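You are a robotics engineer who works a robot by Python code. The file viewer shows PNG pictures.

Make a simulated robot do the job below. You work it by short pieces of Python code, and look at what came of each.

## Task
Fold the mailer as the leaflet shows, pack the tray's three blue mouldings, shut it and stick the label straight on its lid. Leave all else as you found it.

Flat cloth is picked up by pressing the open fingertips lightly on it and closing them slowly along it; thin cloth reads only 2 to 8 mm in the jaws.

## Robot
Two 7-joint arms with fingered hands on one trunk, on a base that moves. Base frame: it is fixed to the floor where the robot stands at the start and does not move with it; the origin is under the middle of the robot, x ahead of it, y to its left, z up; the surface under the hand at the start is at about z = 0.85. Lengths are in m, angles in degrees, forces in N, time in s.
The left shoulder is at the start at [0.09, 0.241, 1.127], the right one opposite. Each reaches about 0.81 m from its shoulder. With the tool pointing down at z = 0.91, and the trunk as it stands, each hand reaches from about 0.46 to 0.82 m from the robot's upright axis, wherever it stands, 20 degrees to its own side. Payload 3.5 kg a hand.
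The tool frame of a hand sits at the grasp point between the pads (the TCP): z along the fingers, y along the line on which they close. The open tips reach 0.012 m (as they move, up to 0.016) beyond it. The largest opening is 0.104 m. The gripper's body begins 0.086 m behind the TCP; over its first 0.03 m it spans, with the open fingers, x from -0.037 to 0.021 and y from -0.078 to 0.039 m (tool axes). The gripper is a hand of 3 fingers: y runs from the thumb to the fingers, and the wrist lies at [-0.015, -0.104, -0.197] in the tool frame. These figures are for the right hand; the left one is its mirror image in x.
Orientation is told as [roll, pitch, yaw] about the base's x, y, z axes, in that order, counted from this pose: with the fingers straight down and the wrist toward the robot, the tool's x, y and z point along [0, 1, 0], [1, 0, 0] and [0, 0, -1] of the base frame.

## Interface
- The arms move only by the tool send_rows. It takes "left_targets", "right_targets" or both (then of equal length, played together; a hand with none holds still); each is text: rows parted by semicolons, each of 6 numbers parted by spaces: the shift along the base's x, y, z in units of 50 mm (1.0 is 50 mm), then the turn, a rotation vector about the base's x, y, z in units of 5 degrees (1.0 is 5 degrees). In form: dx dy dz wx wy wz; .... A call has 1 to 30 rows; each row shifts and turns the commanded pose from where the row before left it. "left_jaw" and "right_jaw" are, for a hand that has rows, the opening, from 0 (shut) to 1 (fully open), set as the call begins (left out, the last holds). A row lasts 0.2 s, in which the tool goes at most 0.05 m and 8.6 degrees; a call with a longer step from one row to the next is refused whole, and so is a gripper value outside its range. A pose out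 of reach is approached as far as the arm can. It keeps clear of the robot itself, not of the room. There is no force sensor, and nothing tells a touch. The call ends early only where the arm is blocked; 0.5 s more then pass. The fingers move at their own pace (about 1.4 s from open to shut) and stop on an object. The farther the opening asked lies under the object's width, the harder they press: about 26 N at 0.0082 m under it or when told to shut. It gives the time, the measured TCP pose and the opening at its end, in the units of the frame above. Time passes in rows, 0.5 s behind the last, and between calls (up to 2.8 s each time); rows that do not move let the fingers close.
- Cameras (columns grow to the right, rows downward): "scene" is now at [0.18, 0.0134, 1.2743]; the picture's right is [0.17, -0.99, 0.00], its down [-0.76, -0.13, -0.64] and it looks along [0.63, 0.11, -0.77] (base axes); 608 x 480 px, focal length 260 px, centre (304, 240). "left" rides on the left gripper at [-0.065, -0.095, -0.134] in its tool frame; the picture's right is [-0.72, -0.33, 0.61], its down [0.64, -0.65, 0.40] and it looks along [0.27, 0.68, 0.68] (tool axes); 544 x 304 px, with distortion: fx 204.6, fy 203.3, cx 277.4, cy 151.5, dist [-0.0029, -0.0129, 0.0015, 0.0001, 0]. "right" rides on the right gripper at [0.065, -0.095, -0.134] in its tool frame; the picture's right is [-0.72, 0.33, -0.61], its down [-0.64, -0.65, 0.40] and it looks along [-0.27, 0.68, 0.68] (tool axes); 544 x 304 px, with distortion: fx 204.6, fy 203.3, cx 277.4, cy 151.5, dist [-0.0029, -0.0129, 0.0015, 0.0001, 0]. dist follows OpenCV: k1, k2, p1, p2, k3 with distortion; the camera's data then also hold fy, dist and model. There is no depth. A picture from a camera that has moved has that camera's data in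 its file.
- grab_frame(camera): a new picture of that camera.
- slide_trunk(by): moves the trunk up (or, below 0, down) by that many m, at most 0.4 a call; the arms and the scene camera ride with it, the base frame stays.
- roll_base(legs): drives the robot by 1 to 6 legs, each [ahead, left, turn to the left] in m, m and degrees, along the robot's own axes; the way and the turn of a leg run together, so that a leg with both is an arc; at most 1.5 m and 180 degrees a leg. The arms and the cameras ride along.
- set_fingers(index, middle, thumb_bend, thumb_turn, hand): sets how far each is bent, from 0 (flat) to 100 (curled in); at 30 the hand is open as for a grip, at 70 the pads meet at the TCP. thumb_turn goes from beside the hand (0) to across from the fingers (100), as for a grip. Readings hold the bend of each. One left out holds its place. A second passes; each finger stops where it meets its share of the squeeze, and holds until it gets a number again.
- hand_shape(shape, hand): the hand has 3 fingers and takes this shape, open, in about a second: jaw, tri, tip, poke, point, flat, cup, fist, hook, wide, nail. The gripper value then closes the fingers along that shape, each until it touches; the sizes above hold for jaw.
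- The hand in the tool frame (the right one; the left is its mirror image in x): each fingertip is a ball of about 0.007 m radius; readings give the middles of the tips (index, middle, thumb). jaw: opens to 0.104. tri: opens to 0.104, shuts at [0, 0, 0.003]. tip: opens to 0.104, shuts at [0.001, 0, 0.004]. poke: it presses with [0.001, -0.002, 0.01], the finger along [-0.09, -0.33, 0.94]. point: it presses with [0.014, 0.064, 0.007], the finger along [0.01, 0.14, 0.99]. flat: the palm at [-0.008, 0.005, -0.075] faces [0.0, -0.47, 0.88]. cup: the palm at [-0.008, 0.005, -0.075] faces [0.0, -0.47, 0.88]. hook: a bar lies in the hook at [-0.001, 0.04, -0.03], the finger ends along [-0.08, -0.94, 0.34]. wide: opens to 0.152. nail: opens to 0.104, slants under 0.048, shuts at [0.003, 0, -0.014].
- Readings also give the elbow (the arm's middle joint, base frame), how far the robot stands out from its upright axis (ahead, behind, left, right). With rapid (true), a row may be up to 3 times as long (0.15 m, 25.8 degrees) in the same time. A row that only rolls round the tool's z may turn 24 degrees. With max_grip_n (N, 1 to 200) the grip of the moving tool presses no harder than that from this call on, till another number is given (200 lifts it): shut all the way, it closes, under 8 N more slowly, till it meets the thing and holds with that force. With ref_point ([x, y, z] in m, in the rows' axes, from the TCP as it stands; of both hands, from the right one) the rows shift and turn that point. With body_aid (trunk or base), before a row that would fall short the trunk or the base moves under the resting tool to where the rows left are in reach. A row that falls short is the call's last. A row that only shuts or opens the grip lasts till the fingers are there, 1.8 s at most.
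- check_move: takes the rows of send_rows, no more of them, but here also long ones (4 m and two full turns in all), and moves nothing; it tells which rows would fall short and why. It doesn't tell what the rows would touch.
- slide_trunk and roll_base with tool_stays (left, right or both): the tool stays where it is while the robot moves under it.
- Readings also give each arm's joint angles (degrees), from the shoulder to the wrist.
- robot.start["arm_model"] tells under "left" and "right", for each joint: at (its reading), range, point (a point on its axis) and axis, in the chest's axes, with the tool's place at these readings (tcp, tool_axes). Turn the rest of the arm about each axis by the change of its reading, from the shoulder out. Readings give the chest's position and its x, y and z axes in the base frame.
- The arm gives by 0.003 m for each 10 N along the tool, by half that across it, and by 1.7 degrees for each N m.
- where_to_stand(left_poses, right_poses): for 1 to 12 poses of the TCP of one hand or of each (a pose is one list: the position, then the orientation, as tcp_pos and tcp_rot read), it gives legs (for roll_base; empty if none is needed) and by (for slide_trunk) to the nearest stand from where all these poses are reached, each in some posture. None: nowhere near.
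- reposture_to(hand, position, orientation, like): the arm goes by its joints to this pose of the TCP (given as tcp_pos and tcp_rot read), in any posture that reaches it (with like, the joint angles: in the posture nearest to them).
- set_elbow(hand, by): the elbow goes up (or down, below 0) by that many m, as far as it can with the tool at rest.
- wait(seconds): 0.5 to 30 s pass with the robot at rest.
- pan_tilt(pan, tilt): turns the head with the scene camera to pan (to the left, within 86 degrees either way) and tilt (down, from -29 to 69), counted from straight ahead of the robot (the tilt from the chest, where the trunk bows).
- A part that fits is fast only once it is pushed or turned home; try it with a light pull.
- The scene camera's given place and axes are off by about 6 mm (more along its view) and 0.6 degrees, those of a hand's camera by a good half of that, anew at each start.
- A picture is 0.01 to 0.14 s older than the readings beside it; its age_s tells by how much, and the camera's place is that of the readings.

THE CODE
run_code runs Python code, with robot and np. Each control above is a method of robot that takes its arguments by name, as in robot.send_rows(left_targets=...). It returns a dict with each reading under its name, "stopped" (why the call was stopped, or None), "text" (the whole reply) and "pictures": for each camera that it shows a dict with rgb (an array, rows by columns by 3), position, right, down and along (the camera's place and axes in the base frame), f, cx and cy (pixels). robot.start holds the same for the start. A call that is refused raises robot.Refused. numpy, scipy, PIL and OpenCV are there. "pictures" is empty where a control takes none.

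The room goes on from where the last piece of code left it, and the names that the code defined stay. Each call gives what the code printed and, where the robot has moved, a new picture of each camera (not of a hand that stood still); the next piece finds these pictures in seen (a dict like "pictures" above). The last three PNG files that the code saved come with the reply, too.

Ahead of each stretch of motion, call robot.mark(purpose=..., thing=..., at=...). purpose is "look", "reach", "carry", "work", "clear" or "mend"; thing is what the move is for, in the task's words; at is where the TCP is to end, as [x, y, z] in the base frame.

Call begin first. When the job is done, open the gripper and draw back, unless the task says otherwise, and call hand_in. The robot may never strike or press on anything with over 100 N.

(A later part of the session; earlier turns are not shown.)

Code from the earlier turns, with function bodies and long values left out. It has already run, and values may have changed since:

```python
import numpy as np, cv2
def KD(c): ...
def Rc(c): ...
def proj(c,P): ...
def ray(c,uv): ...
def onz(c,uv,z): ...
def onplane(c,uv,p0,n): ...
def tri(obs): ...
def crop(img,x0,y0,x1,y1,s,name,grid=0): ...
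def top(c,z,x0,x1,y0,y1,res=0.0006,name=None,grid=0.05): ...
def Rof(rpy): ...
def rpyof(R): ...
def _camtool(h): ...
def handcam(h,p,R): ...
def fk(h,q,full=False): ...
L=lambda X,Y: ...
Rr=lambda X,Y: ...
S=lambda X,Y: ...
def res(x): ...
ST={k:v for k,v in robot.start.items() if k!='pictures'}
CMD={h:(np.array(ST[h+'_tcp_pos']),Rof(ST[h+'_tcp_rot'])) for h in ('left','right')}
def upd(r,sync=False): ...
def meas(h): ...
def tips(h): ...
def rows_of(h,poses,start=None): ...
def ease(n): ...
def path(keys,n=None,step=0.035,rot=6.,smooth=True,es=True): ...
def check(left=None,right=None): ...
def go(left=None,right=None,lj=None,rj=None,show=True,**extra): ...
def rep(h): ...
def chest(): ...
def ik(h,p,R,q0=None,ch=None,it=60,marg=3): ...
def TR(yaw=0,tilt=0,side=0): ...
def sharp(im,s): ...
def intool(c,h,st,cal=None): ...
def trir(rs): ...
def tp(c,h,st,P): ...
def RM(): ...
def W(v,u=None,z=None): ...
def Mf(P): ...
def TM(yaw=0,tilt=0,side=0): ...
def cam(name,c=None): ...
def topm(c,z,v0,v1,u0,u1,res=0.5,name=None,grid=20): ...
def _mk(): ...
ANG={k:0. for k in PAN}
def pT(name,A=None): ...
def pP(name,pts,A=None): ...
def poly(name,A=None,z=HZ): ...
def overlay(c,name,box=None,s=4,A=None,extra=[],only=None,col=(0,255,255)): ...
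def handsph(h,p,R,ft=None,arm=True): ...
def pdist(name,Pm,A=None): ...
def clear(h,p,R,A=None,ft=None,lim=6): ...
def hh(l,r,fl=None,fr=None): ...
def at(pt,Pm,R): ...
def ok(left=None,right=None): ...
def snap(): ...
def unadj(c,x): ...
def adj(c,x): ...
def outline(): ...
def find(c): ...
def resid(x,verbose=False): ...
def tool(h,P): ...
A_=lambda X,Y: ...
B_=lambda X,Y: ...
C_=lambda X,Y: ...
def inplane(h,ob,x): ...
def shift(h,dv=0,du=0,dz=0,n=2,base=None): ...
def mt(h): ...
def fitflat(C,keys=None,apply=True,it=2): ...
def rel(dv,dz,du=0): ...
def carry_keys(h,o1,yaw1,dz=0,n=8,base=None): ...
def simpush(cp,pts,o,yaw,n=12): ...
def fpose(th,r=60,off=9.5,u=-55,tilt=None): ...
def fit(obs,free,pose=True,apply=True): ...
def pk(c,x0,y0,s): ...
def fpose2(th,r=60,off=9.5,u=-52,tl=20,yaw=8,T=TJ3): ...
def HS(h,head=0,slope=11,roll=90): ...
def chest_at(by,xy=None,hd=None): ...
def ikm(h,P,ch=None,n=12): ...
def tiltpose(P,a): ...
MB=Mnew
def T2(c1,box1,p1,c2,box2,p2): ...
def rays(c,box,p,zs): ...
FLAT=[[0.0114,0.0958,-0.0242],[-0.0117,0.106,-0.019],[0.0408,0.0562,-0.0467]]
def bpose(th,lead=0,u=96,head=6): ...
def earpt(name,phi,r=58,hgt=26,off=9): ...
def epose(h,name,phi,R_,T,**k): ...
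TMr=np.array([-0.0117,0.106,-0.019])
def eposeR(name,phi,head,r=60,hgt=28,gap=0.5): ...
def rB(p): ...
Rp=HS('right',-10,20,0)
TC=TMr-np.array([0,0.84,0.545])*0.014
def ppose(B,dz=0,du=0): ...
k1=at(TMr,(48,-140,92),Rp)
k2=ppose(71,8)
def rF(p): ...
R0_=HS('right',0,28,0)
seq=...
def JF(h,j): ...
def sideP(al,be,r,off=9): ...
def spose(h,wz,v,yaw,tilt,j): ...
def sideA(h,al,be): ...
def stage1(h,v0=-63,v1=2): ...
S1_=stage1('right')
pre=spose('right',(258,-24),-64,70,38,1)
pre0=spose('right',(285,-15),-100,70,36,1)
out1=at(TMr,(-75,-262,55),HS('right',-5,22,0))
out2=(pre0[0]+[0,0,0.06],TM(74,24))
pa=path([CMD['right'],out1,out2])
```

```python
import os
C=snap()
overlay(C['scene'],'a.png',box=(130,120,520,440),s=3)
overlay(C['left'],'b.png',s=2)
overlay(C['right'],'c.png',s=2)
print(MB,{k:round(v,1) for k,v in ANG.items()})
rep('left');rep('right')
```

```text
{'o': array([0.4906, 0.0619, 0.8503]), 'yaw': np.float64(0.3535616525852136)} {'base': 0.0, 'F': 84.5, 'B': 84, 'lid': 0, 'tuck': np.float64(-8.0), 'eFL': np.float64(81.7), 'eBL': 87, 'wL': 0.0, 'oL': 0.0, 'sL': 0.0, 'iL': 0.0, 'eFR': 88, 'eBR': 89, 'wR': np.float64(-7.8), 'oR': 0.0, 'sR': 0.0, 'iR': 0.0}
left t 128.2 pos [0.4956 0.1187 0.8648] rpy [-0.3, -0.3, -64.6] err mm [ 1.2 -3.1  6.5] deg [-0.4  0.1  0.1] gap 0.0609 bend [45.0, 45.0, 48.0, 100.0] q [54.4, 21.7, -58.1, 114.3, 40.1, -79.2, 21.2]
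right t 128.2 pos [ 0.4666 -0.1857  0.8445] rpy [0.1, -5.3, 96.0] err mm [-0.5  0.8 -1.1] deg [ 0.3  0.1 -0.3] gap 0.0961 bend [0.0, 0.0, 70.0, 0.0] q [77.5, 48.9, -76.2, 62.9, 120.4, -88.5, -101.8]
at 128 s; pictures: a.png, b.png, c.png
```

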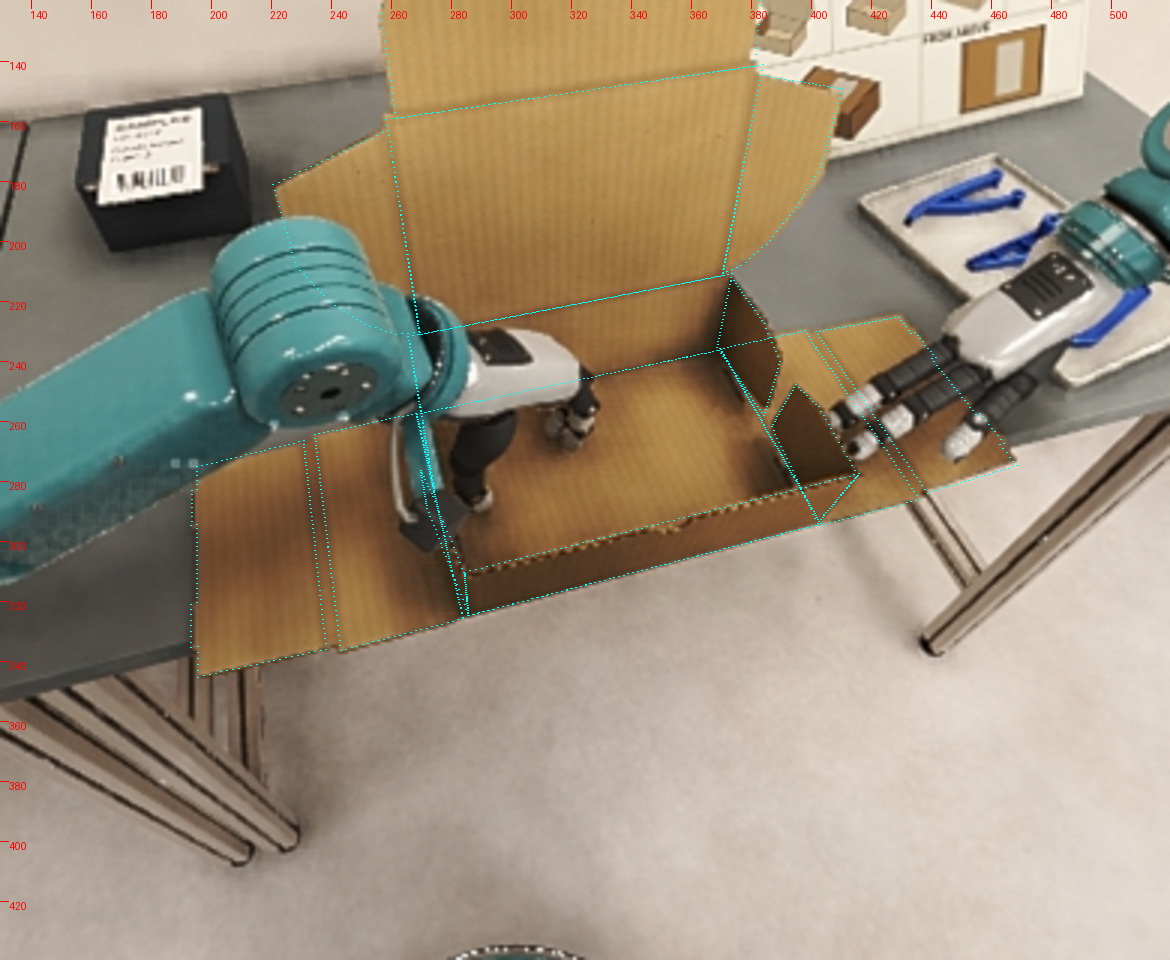

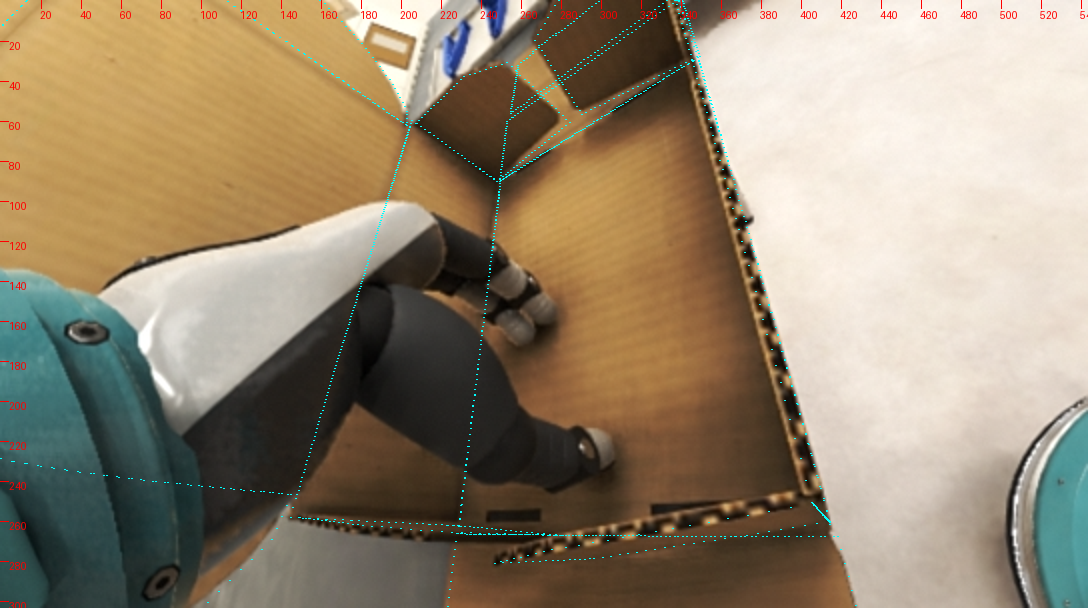

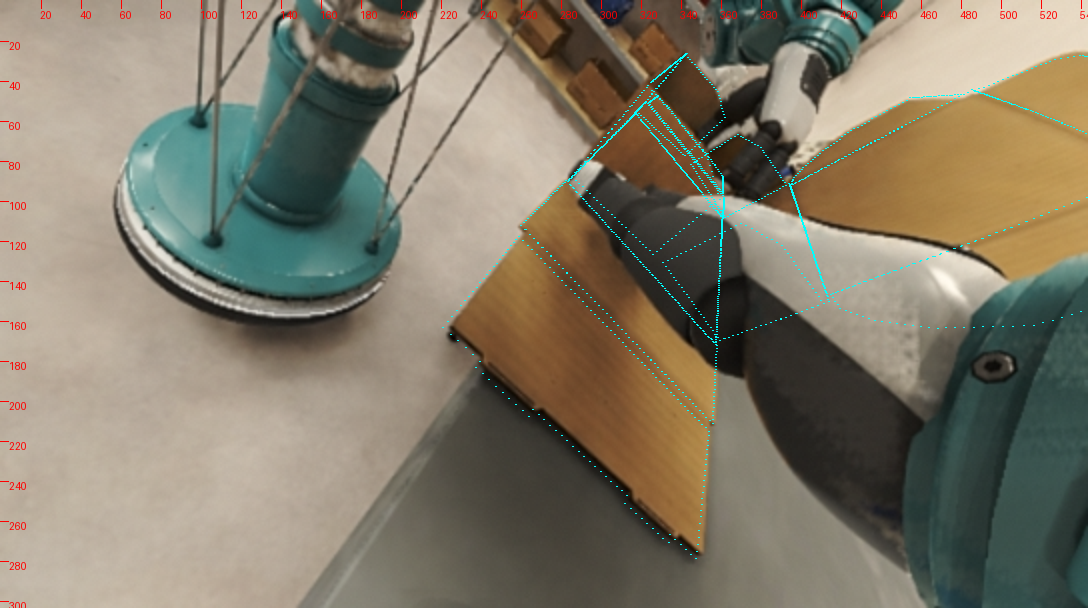

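```python
def show(h,poses,ft=None,A=None):
    for p,R in poses:
        f=np.array(ft if ft is not None else ST[h+'_fingertips'])
        T=Mf(p+f@R.T)
        print(np.round(p,3),np.round(rpyof(R)),'tips',np.round(T).astype(int).tolist(),clear(h,p,R,A,ft,6))
print('pa');show('right',pa)
print('out2,pre0,pre');show('right',[out2,pre0,pre],JF('right',1))
print('mid');show('right',path([out2,pre0,pre],n=5),JF('right',1))
print('S1')
for al,be,ps in S1_:
    print(al,round(be),end=' '); show('right',[ps],JF('right',1),sideA('right',al,be))
    print('      hh',hh(meas('left'),ps,None,JF('right',1)))
```

```text
pa
[ 0.453 -0.219  0.851] [-0. -6. 95.] tips [[-58, -189, 36], [-36, -176, 31], [-83, -232, 53]] {}
[ 0.435 -0.257  0.858] [-0. -7. 92.] tips [[-72, -227, 45], [-50, -216, 41], [-100, -270, 61]] {}
[ 0.414 -0.289  0.864] [-0. -9. 89.] tips [[-88, -259, 54], [-65, -249, 50], [-118, -301, 69]] {}
[ 0.396 -0.3    0.866] [ -0. -11.  85.] tips [[-100, -271, 60], [-77, -262, 56], [-133, -312, 73]] {}
[ 0.381 -0.295  0.866] [ -0. -17.  81.] tips [[-109, -271, 67], [-85, -263, 65], [-145, -310, 77]] {}
[ 0.371 -0.283  0.865] [ -0. -21.  77.] tips [[-115, -263, 73], [-90, -256, 71], [-153, -299, 79]] {}
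[ 0.365 -0.267  0.864] [  0. -24.  74.] tips [[-118, -251, 75], [-93, -245, 75], [-158, -286, 79]] {}
out2,pre0,pre
[ 0.365 -0.267  0.864] [  0. -24.  74.] tips [[-118, -273, 34], [-102, -278, 34], [-142, -380, -14]] {'table': ('thumbtip', -21.1)}
[ 0.365 -0.267  0.804] [ -0. -36.  70.] tips [[-116, -279, -15], [-100, -285, -15], [-143, -372, -84]] {'table': ('thumbtip', -91.6)}
[ 0.401 -0.239  0.793] [  0. -38.  70.] tips [[-80, -252, -24], [-64, -258, -24], [-107, -343, -96]] {'iR': ('middle', 3.7), 'table': ('thumbtip', -104.0)}
mid
[ 0.365 -0.267  0.844] [ -0. -27.  73.] tips [[-117, -274, 17], [-101, -279, 17], [-143, -378, -36]] {'table': ('thumbtip', -43.5)}
[ 0.365 -0.267  0.82 ] [ -0. -31.  72.] tips [[-117, -277, -3], [-100, -282, -3], [-143, -375, -64]] {'table': ('thumbtip', -71.9)}
[ 0.365 -0.267  0.803] [  0. -36.  70.] tips [[-116, -279, -16], [-100, -285, -16], [-143, -372, -85]] {'table': ('thumbtip', -92.4)}
[ 0.382 -0.254  0.795] [  0. -37.  70.] tips [[-99, -267, -23], [-83, -272, -23], [-126, -358, -94]] {'table': ('thumbtip', -101.4)}
[ 0.401 -0.239  0.793] [ -0. -38.  70.] tips [[-80, -252, -24], [-64, -258, -24], [-107, -343, -96]] {'iR': ('middle', 3.7), 'table': ('thumbtip', -104.0)}
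S1
0 2 [ 0.402 -0.239  0.812] [  0. -38.  70.] tips [[-79, -252, -5], [-63, -258, -5], [-106, -343, -78]] {'iR': ('middle', -6.7), 'table': ('thumbtip', -85.2)}
      hh (267, 'index', 'indextip')
5 8 [ 0.402 -0.239  0.831] [  0. -38.  70.] tips [[-79, -252, 14], [-63, -258, 14], [-106, -343, -59]] {'iR': ('middle', -5.0), 'table': ('thumbtip', -66.5)}
      hh (264, 'index', 'indextip')
12 16 [ 0.402 -0.234  0.856] [  0. -38.  70.] tips [[-79, -247, 39], [-63, -253, 39], [-106, -338, -33]] {'iR': ('middle', -2.2), 'table': ('thumbtip', -40.8)}
      hh (257, 'index', 'indextip')
20 18 [ 0.402 -0.226  0.876] [  0. -38.  70.] tips [[-79, -239, 59], [-63, -245, 59], [-106, -330, -13]] {'iR': ('middle', -0.3), 'table': ('thumbtip', -20.8)}
      hh (250, 'index', 'indextip')
28 20 [ 0.402 -0.215  0.895] [  0. -38.  70.] tips [[-79, -228, 78], [-63, -234, 78], [-106, -319, 5]] {'iR': ('indextip', 0.0), 'table': ('thumbtip', -2.4)}
      hh (241, 'index', 'middletip')
36 22 [ 0.404 -0.203  0.911] [  0. -38.  72.] tips [[-79, -215, 94], [-63, -221, 94], [-102, -307, 22]] {'iR': ('indextip', 0.2)}
      hh (230, 'index', 'middletip')
44 23 [ 0.405 -0.188  0.925] [  0. -38.  75.] tips [[-79, -200, 108], [-63, -205, 108], [-99, -293, 36]] {'iR': ('indextip', 0.4)}
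      hh (218, 'index', 'middletip')
52 25 [ 0.42  -0.171  0.937] [  0. -38.  77.] tips [[-66, -183, 120], [-50, -187, 120], [-83, -276, 47]] {'iR': ('indextip', -3.4)}
      hh (200, 'index', 'middletip')
60 27 [ 0.435 -0.153  0.947] [  0. -37.  79.] tips [[-53, -165, 128], [-36, -168, 128], [-66, -260, 58]] {'iR': ('indextip', -2.9)}
      hh (181, 'index', 'middletip')
68 29 [ 0.45  -0.134  0.953] [  0. -35.  81.] tips [[-40, -145, 134], [-23, -148, 134], [-50, -243, 66]] {'iR': ('indextip', -2.3)}
      hh (161, 'index', 'middletip')
76 31 [ 0.465 -0.115  0.957] [  0. -34.  83.] tips [[-27, -125, 136], [-10, -128, 136], [-33, -224, 70]] {'iR': ('indextip', -1.6)}
      hh (141, 'index', 'middletip')
83 32 [ 0.478 -0.098  0.957] [  0. -33.  85.] tips [[-15, -108, 136], [2, -109, 136], [-19, -208, 72]] {'iR': ('indextip', -1.0)}
      hh (123, 'index', 'middletip')
89 34 [ 0.479 -0.084  0.956] [  0. -32.  86.] tips [[-15, -93, 133], [2, -94, 133], [-16, -195, 71]] {'iR': ('indextip', -0.5)}
      hh (108, 'index', 'middletip')
at 128 s; pictures: none, as the robot has not moved
```

```python
robot.mark(purpose='reach',thing='right side wall of the mailer',at=[float(x) for x in pre[0]])
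if ok(right=pa):
    r=go(right=pa)
    if not r.get('stopped'):
        upd(robot.hand_shape(shape='jaw',hand='right'))
        pb=path([CMD['right'],pre0,pre],n=5)
        if ok(right=pb): go(right=pb,rj=1.0)
print(np.round(Mf(tips('right'))))
C=snap()
overlay(C['scene'],'a.png',box=(330,150,608,400),s=4,extra=list(tips('right')))
overlay(C['right'],'c.png',s=2,extra=list(tips('right')))
```

```text
right t 130.1 pos [ 0.3636 -0.266   0.8615] rpy [0.2, -24.2, 74.2] err mm [-1.5  1.2 -2.4] deg [ 0.2  0.1 -0.1] gap 0.0961 bend [0.0, 0.0, 70.0, 0.0] q [60.0, 71.3, -67.5, 64.1, 146.0, -87.8, -110.3]
right t 132.9 pos [ 0.4003 -0.2386  0.7921] rpy [0.1, -38.4, 70.2] err mm [-1.1  0.3 -1. ] deg [ 0.4 -0.1 -0.1] gap 0.096 bend [30.0, 30.0, 34.0, 97.0] q [52.5, 50.5, -58.9, 33.5, 148.9, -98.7, -121.2]
[[ -81. -253.  -24.]
 [ -65. -258.  -24.]
 [-108. -342.  -96.]]
at 134 s; pictures: scene, right, a.png, c.png
```

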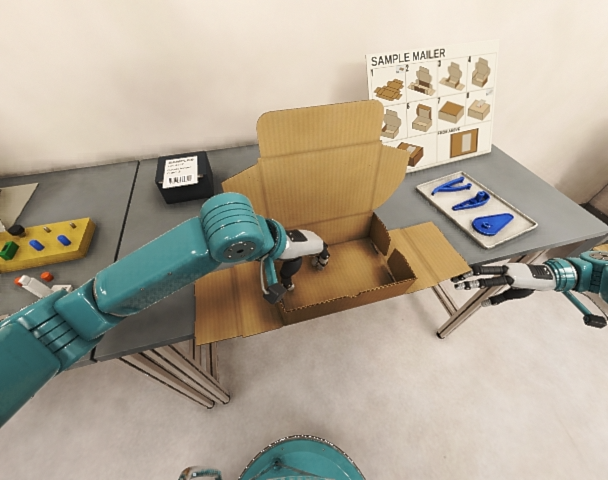

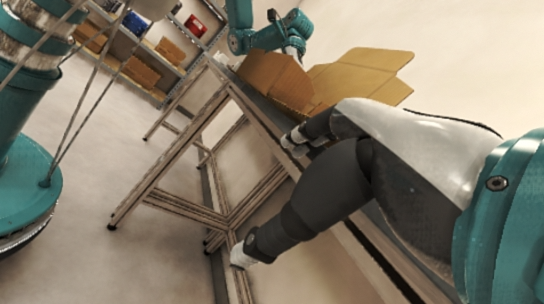

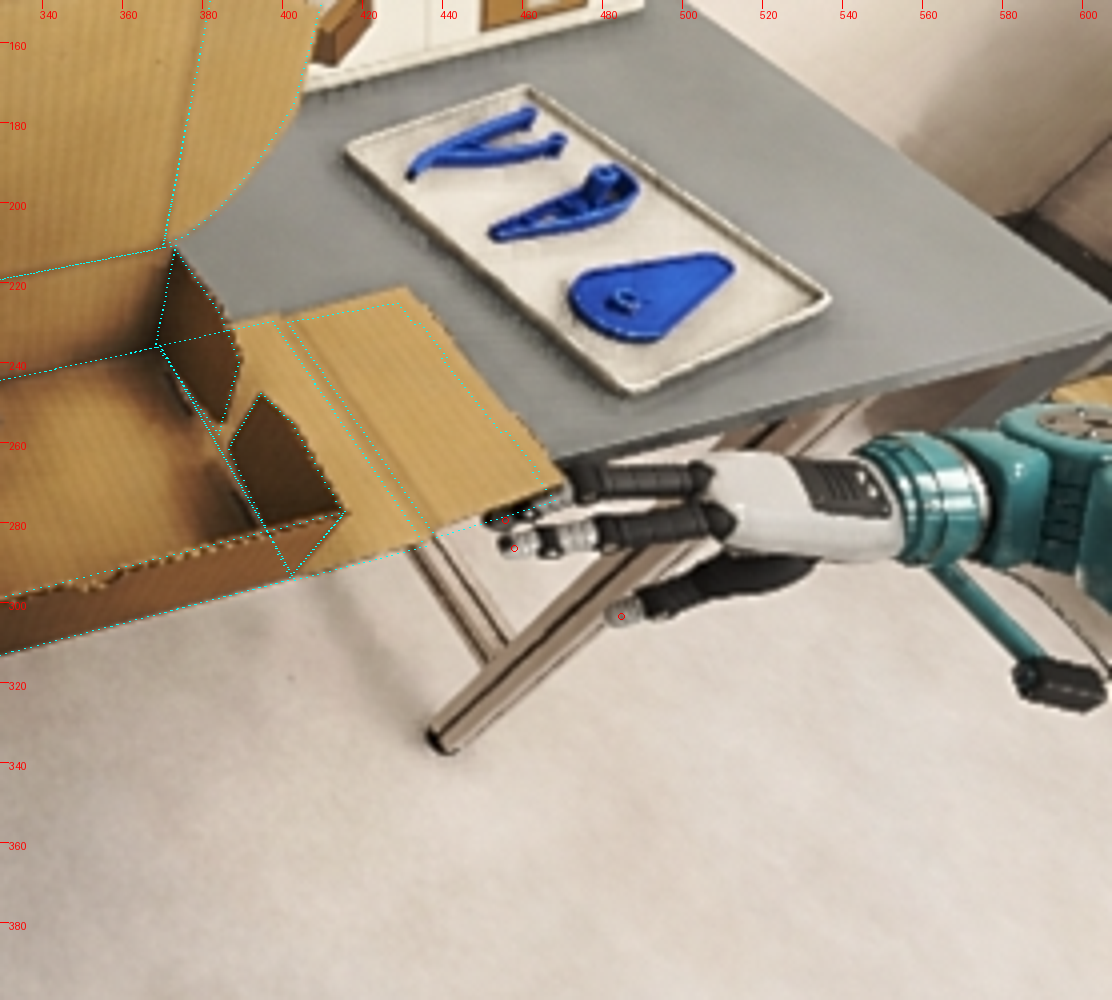

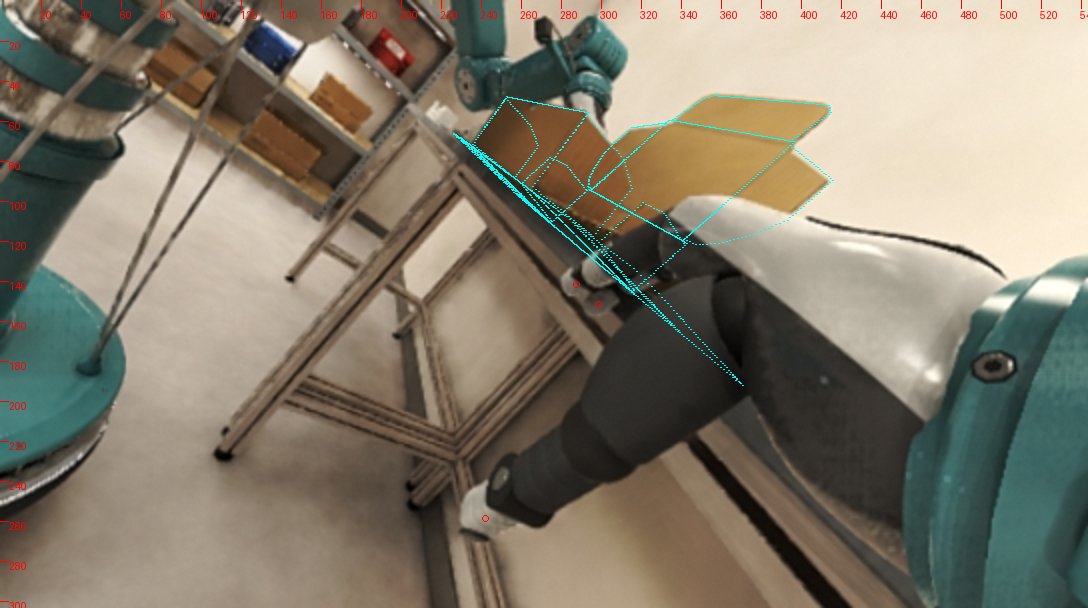

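```python
def stage1b(h,v0=-63,v1=2):
    out=[]
    for al in (0,5,12,20,28,36,44,52,60,68,76,83,89):
        be=np.interp(al,[0,12,90],[2,16,34]); 
        out.append((al,be,spose(h,sideP(al,be,np.interp(al,[0,90],[60,56])),np.interp(al,[0,5,20,44,83],[v0,v0+2,v0+15,v0+24,v1]),np.interp(al,[28,89],[70,86]),np.interp(al,[0,52,89],[38,38,32]),1)))
    return out
S1_=stage1b('right')
for al,be,ps in S1_:
    print(al,round(be),end=' '); show('right',[ps],JF('right',1),sideA('right',al,be))
seg=[s[2] for s in S1_]
print(ok(right=seg))
robot.mark(purpose='work',thing='right side wall of the mailer',at=[float(x) for x in seg[8][0]])
if ok(right=seg): go(right=seg[:9])
print(np.round(Mf(tips('right'))))
C=snap()
A=sideA('right',*S1_[8][:2])
overlay(C['scene'],'a.png',box=(280,130,560,380),s=4,extra=list(tips('right')),A=A)
overlay(C['right'],'c.png',s=2,extra=list(tips('right')),A=A)
overlay(C['left'],'b.png',s=2,A=A)
```

```text
0 2 [ 0.402 -0.239  0.812] [  0. -38.  70.] tips [[-79, -252, -5], [-63, -258, -5], [-106, -343, -78]] {'iR': ('middle', -6.7), 'table': ('thumbtip', -85.2)}
5 8 [ 0.404 -0.239  0.831] [  0. -38.  70.] tips [[-77, -252, 14], [-61, -258, 14], [-104, -343, -59]] {'iR': ('middle', -5.0), 'table': ('thumbtip', -66.5)}
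12 16 [ 0.41  -0.234  0.856] [  0. -38.  70.] tips [[-71, -247, 39], [-55, -253, 39], [-98, -338, -33]] {'iR': ('index', -4.1), 'table': ('thumbtip', -40.8)}
20 18 [ 0.417 -0.226  0.876] [  0. -38.  70.] tips [[-64, -239, 59], [-48, -245, 59], [-91, -330, -13]] {'iR': ('index', -4.0), 'table': ('thumbtip', -20.8)}
28 20 [ 0.42  -0.215  0.895] [  0. -38.  70.] tips [[-61, -228, 78], [-45, -234, 78], [-88, -319, 5]] {'iR': ('indextip', -3.8), 'table': ('thumbtip', -2.4)}
36 22 [ 0.425 -0.202  0.911] [  0. -38.  72.] tips [[-58, -215, 94], [-42, -221, 94], [-81, -307, 22]] {'iR': ('indextip', -3.9)}
44 23 [ 0.429 -0.188  0.925] [  0. -38.  75.] tips [[-55, -200, 108], [-39, -205, 108], [-75, -293, 36]] {'iR': ('indextip', -3.8)}
52 25 [ 0.439 -0.171  0.937] [  0. -38.  77.] tips [[-47, -183, 120], [-31, -187, 120], [-64, -276, 47]] {'iR': ('indextip', -3.4)}
60 27 [ 0.449 -0.153  0.947] [  0. -37.  79.] tips [[-39, -165, 128], [-22, -168, 128], [-52, -260, 58]] {'iR': ('indextip', -2.9)}
68 29 [ 0.459 -0.134  0.953] [  0. -35.  81.] tips [[-31, -145, 134], [-14, -148, 134], [-41, -243, 66]] {'iR': ('indextip', -2.3)}
76 31 [ 0.469 -0.115  0.957] [  0. -34.  83.] tips [[-22, -125, 136], [-5, -128, 136], [-29, -224, 70]] {'iR': ('indextip', -1.6)}
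83 32 [ 0.478 -0.098  0.957] [  0. -33.  85.] tips [[-15, -108, 136], [2, -109, 136], [-19, -208, 72]] {'iR': ('indextip', -1.0)}
89 34 [ 0.479 -0.084  0.956] [  0. -32.  86.] tips [[-15, -93, 133], [2, -94, 133], [-16, -195, 71]] {'iR': ('indextip', -0.5)}
True
right t 138.5 pos [ 0.4483 -0.1527  0.9439] rpy [0.3, -36.8, 78.3] err mm [-0.7  0.3 -2.7] deg [ 0.1  0.2 -0.3] gap 0.0946 bend [32.0, 30.0, 34.0, 97.0] q [57.6, 58.8, -47.5, 73.9, 143.0, -86.0, -89.6]
[[ -39. -166.  126.]
 [ -23. -169.  127.]
 [ -54. -259.   57.]]
at 140 s; pictures: scene, right, a.png, c.png, b.png
```

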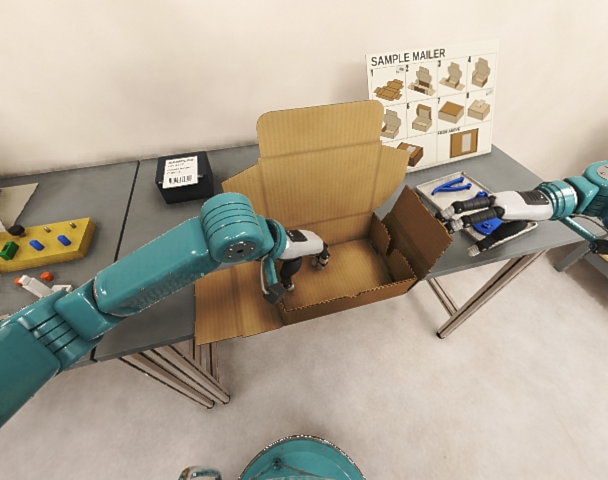

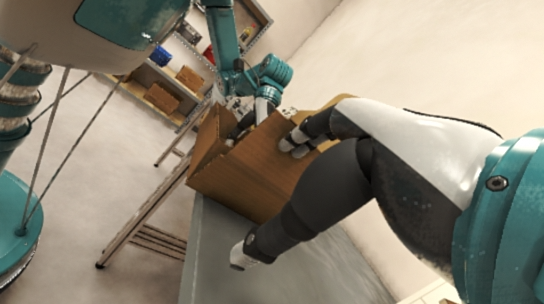

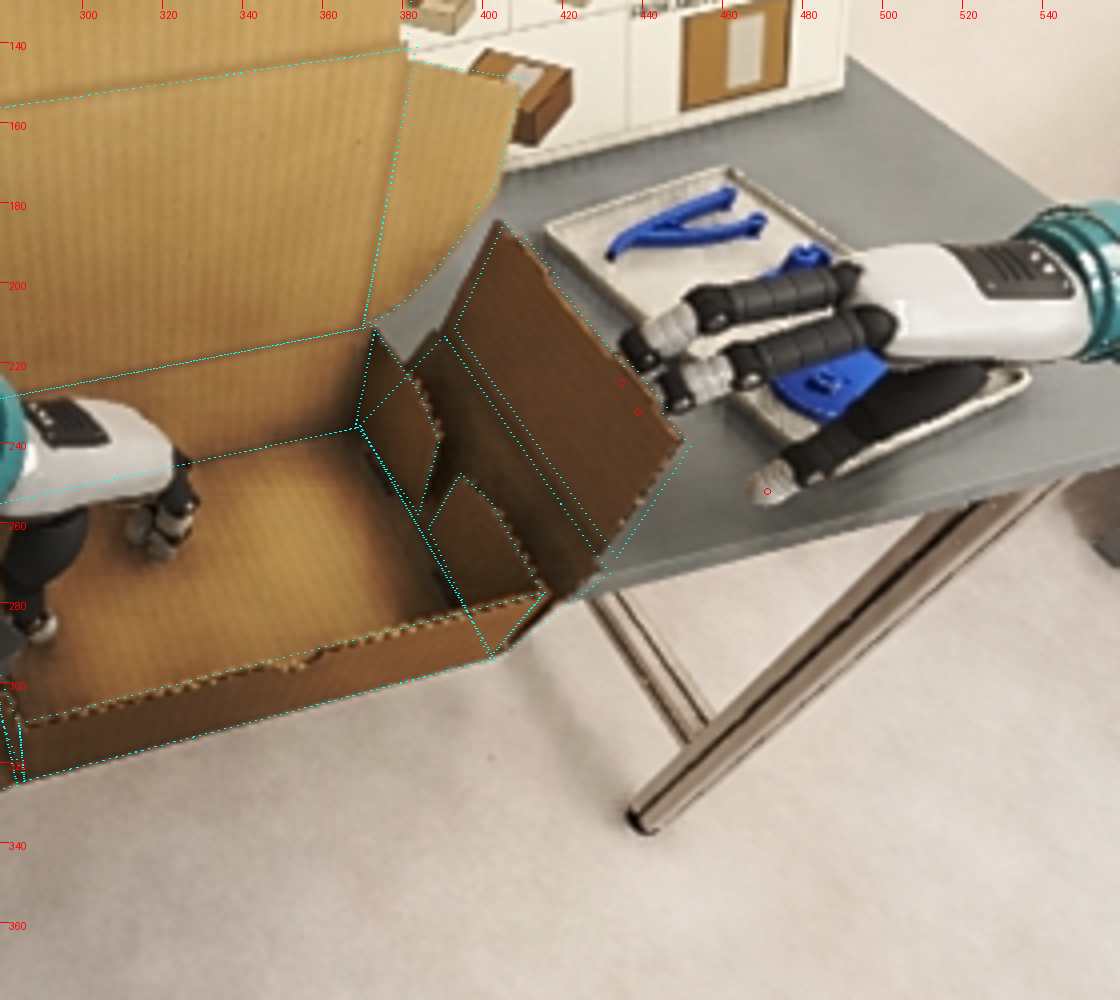

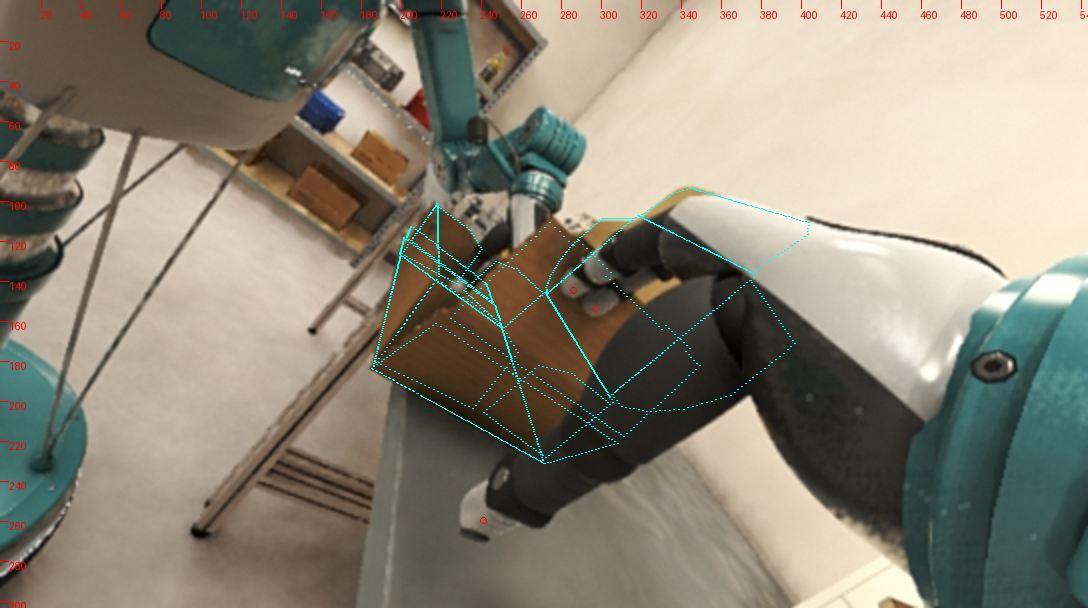

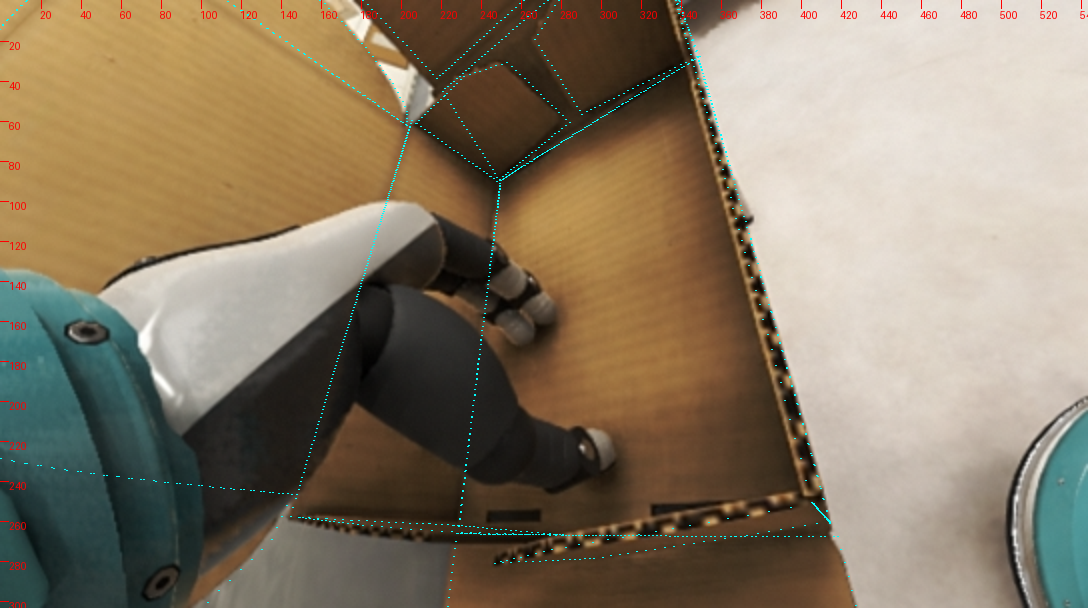

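```python
robot.mark(purpose='work',thing='right side wall of the mailer',at=[float(x) for x in seg[-1][0]])
if ok(right=seg[9:]): go(right=seg[9:])
print(np.round(Mf(tips('right'))))
C=snap()
A=sideA('right',*S1_[-1][:2])
overlay(C['scene'],'a.png',box=(280,130,560,380),s=4,extra=list(tips('right')),A=A)
overlay(C['right'],'c.png',box=(140,20,420,260),s=4,extra=list(tips('right')),A=A,only=['F','eFR','oR','sR','iR','base'])
overlay(C['left'],'b.png',box=(140,0,420,160),s=4,A=A,only=['F','eFR','oR','sR','iR','base','B','eBR'])
```

```text
right t 141.6 pos [ 0.4773 -0.0835  0.9531] rpy [0.3, -32.4, 86.1] err mm [-1.6  0.3 -2.5] deg [ 0.4  0.2 -0.1] gap 0.0956 bend [31.0, 32.0, 34.0, 97.0] q [65.5, 49.5, -52.5, 76.0, 135.6, -84.8, -83.1]
[[ -16.  -95.  131.]
 [   0.  -96.  131.]
 [ -18. -194.   70.]]
at 143 s; pictures: scene, right, a.png, c.png, b.png
```

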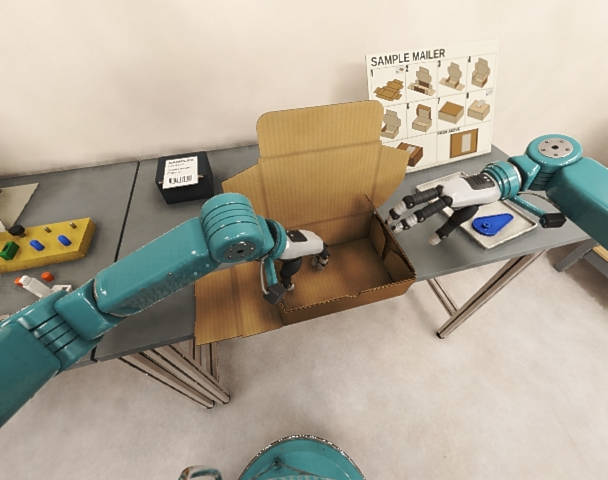

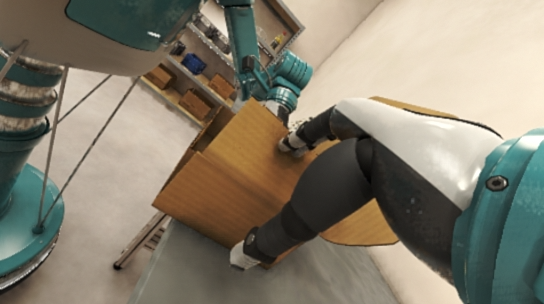

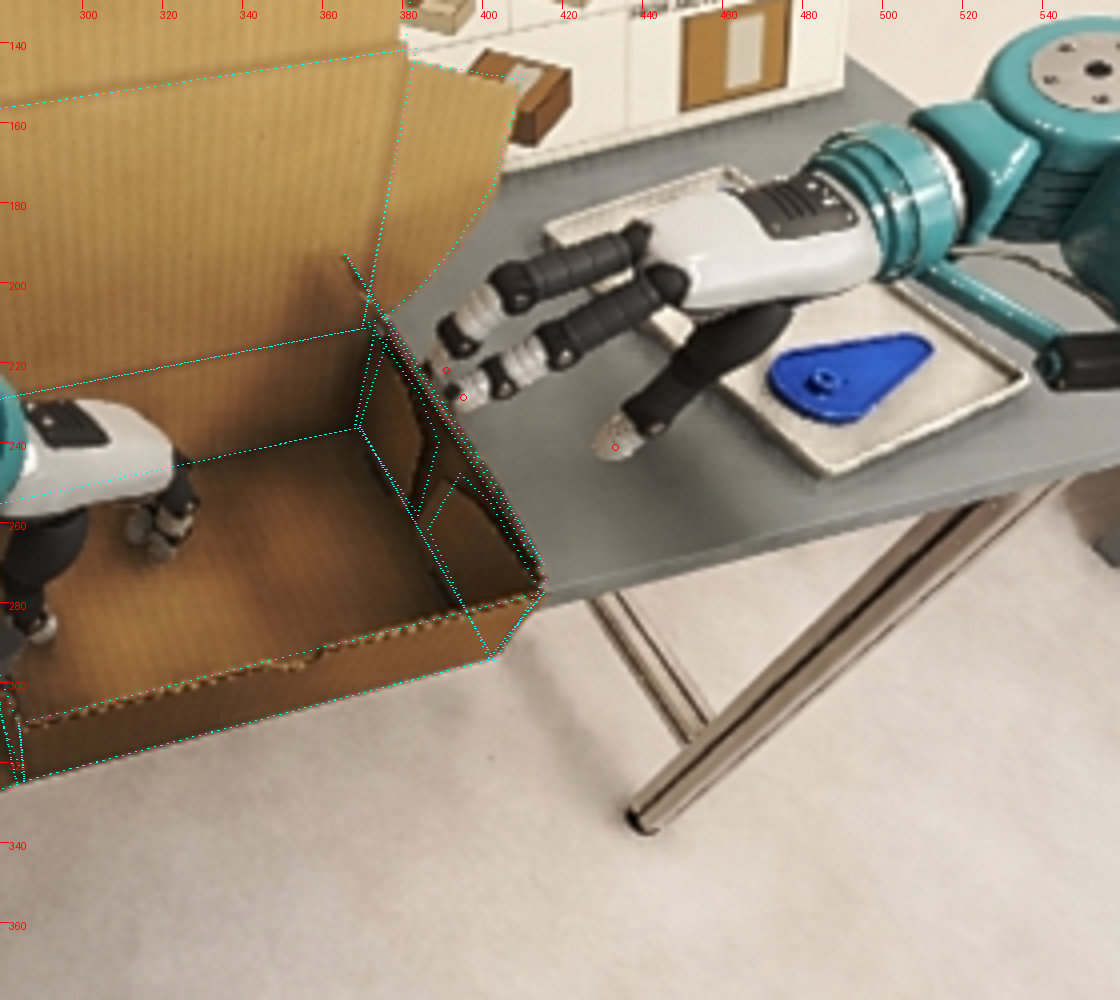

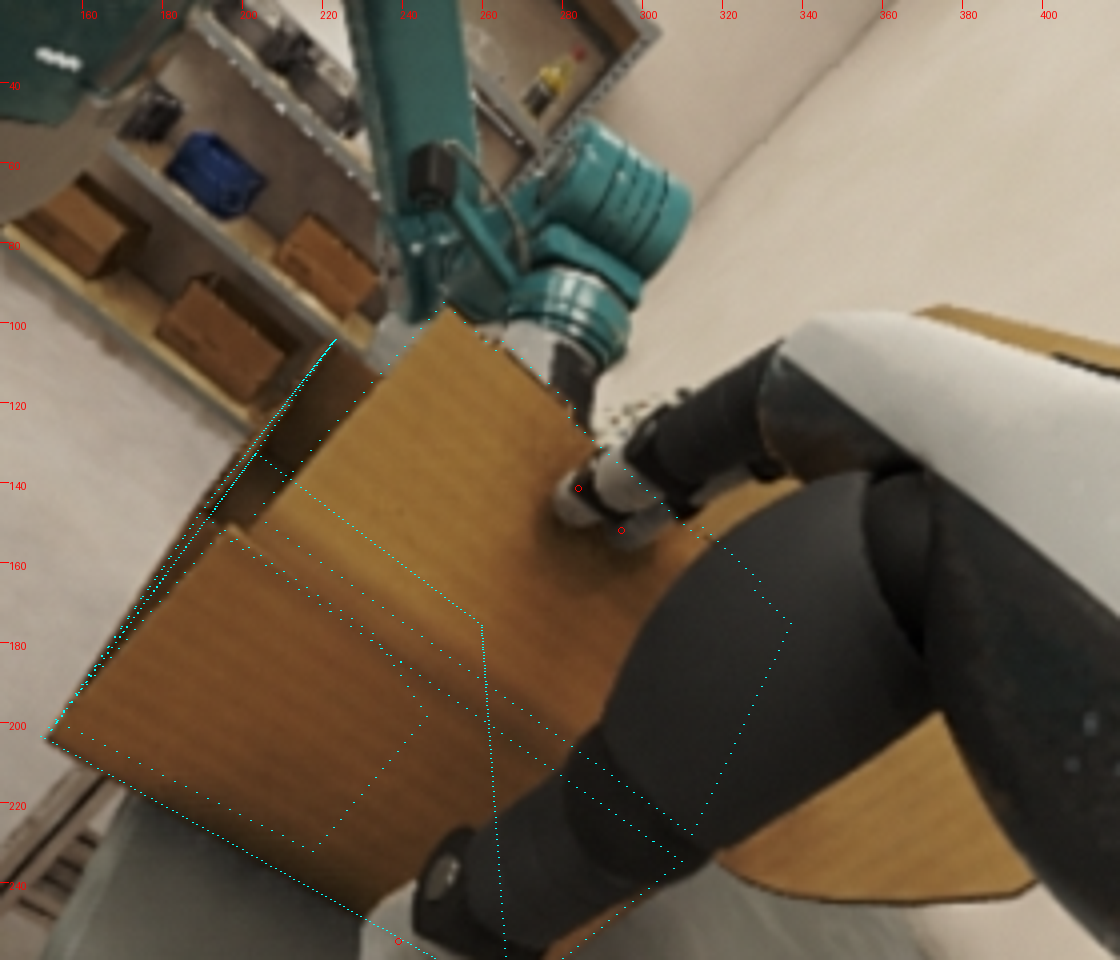

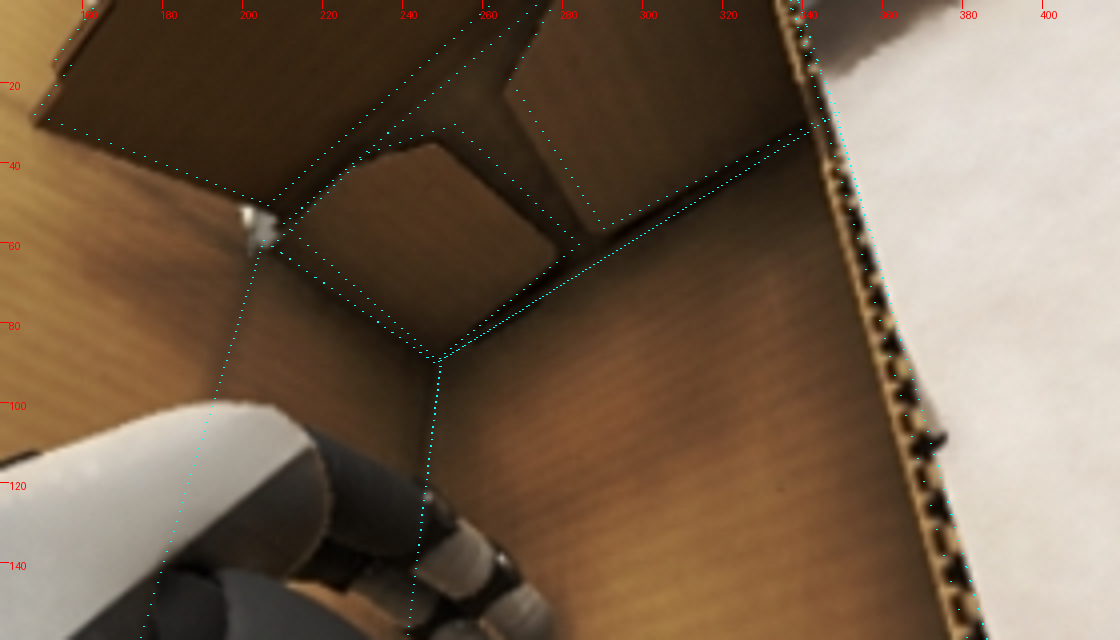

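```python
def stageB(h,v=4,yaw0=86):
    out=[]
    for be,j,r_,t,yw in ((40,0.86,56,31,87),(48,0.72,56,30,88),(58,0.62,56,29,89),(69,0.62,55.5,27.5,90),(80,0.62,55,26,90),(90,0.62,55,25,90)):
        out.append((90,be,j,spose(h,sideP(90,be,r_),v,yw,t,j)))
    return out
SB=stageB('right')
for al,be,j,ps in SB:
    print(al,round(be),end=' '); show('right',[ps],JF('right',j),sideA('right',al,be)); print('     hh',hh(meas('left'),ps,None,JF('right',j)))
print(ok(right=[s[3] for s in SB]))
for be,wz,t,sp in ((90,(57,90),25,79),(105,(56.5,74),19,76),(120,(59,58),12,71),(135,(66,44),7,63),(150,(75,32),3,54),(170,(92,22),0,37),(180,(101,22),0,27.5)):
    j=(sp-15)/104; ps=spose('right',wz,4,90,t,j)
    print(be,round(j,2),end=' '); show('right',[ps],JF('right',j),sideA('right',90,be)); print('     hh',hh(meas('left'),ps,None,JF('right',j)), np.round(ik('right',*ps)[0]),np.round(ik('right',*ps)[1:3],3))
```

```text
90 40 [ 0.482 -0.07   0.957] [  0. -31.  87.] tips [[-13, -85, 130], [4, -86, 130], [-12, -176, 77]] {'iR': ('indextip', -0.2)}
     hh (99, 'index', 'middletip')
90 48 [ 0.483 -0.057  0.957] [  0. -30.  88.] tips [[-13, -79, 125], [4, -79, 125], [-10, -157, 81]] {'iR': ('indextip', 0.1)}
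     hh (91, 'index', 'middletip')
90 58 [ 0.484 -0.046  0.953] [  0. -29.  89.] tips [[-13, -71, 118], [4, -71, 118], [-8, -141, 80]] {'iR': ('indextip', 0.3)}
     hh (80, 'index', 'middletip')
90 69 [ 0.484 -0.04   0.944] [  0. -27.  90.] tips [[-13, -65, 108], [4, -65, 108], [-7, -136, 73]] {'iR': ('indextip', 0.5)}
     hh (71, 'index', 'middletip')
90 80 [ 0.484 -0.035  0.935] [ -0. -26.  90.] tips [[-13, -60, 98], [4, -60, 98], [-7, -132, 64]] {'oR': ('thumbtip', 5.1), 'iR': ('indextip', 0.5)}
     hh (63, 'index', 'middletip')
90 90 [ 0.484 -0.033  0.925] [  0. -25.  90.] tips [[-13, -57, 88], [4, -57, 88], [-7, -130, 55]] {'eFR': ('thumbtip', 3.9), 'oR': ('thumbtip', 2.8), 'iR': ('indextip', 0.5)}
     hh (57, 'index', 'middletip')
True
90 0.62 [ 0.484 -0.032  0.927] [  0. -25.  90.] tips [[-13, -57, 90], [4, -57, 90], [-7, -129, 58]] {'eFR': ('thumbtip', 3.2), 'oR': ('thumbtip', 2.0), 'iR': ('indextip', 2.3)}
     hh (57, 'index', 'middletip') [ 68.  45. -58.  82. 127. -80. -79.] [0.    0.015]
105 0.59 [ 0.484 -0.031  0.916] [ -0. -19.  90.] tips [[-13, -56, 74], [4, -56, 74], [-7, -129, 50]] {'eFR': ('thumbtip', 2.7), 'oR': ('thumbtip', 1.7), 'iR': ('indextip', 1.6)}
     hh (53, 'index', 'middle') [ 69.  45. -60.  84. 122. -78. -76.] [0.    0.001]
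120 0.54 [ 0.484 -0.032  0.905] [ -0. -12.  90.] tips [[-13, -59, 58], [4, -59, 58], [-7, -129, 44]] {'eFR': ('thumbtip', 2.6), 'oR': ('thumbtip', 1.7), 'iR': ('indextip', 0.6)}
     hh (49, 'index', 'middle') [ 72.  44. -63.  87. 116. -77. -71.] [0.    0.002]
135 0.46 [ 0.484 -0.035  0.894] [ 0. -7. 90.] tips [[-13, -66, 44], [4, -66, 44], [-7, -129, 37]] {'eFR': ('thumbtip', 2.6), 'oR': ('thumbtip', 1.7), 'iR': ('indextip', 0.0)}
     hh (50, 'index', 'middle') [ 73.  44. -65.  89. 112. -77. -69.] [0.    0.005]
150 0.38 [ 0.484 -0.04   0.885] [ 0. -3. 90.] tips [[-13, -75, 32], [4, -75, 32], [-7, -129, 30]] {'eFR': ('thumbtip', 2.9), 'oR': ('thumbtip', 2.0), 'iR': ('indextip', 0.3)}
     hh (52, 'index', 'middle') [ 74.  44. -67.  89. 108. -77. -67.] [0.    0.013]
170 0.21 [ 0.484 -0.048  0.876] [ 0.  0. 90.] tips [[-13, -92, 22], [4, -92, 22], [-7, -129, 23]] {'eFR': ('thumbtip', 3.0), 'oR': ('thumbtip', 2.0), 'iR': ('indextip', 0.2)}
     hh (62, 'index', 'middle') [ 74.  44. -68.  89. 105. -77. -66.] [0.    0.027]
180 0.12 [ 0.484 -0.052  0.876] [ 0.  0. 90.] tips [[-13, -101, 22], [4, -101, 22], [-7, -128, 23]] {'eFR': ('thumbtip', 2.5), 'oR': ('thumbtip', 1.5), 'iR': ('indextip', 0.5)}
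     hh (78, 'index', 'middle') [ 74.  44. -68.  89. 106. -77. -67.] [0.    0.025]
at 145 s; pictures: scene
```

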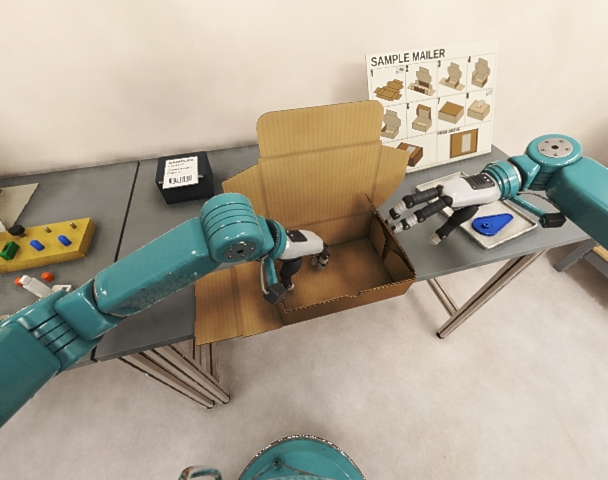

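```python
seg=[s[3] for s in SB]
robot.mark(purpose='work',thing='right inner wall of the mailer',at=[float(x) for x in seg[-1][0]])
if ok(right=seg): go(right=seg,rj=0.62)
def look(h,al,be):
    global C
    print(np.round(Mf(tips(h))).tolist())
    C=snap(); A=sideA(h,al,be); n='R' if h=='right' else 'L'; o='left' if h=='right' else 'right'
    only=['F','eF'+n,'o'+n,'s'+n,'i'+n,'base','B','eB'+n]
    q=proj(C['scene'],W(0,(-90 if h=='right' else 90),50)).astype(int)
    overlay(C['scene'],'a.png',box=(q[0]-90,q[1]-80,q[0]+90,q[1]+70),s=6,extra=list(tips(h)),A=A,only=only)
    overlay(C[h],'c.png',box=(130,20,420,270),s=4,extra=list(tips(h)),A=A,only=only)
    overlay(C[o],'b.png',box=(130,0,420,180),s=4,A=A,only=only,extra=list(tips(h)))
look('right',90,90)
```

```text
right t 147.4 pos [ 0.4835 -0.032   0.926 ] rpy [0.2, -25.5, 90.3] err mm [-0.7  0.8  0.5] deg [0.5 0.2 0. ] gap 0.0651 bend [45.0, 45.0, 45.0, 99.0] q [67.7, 44.8, -58.3, 81.1, 128.1, -79.6, -79.6]
[[-14.0, -57.0, 88.0], [3.0, -57.0, 89.0], [-7.0, -129.0, 56.0]]
at 148 s; pictures: scene, right, a.png, c.png, b.png
```

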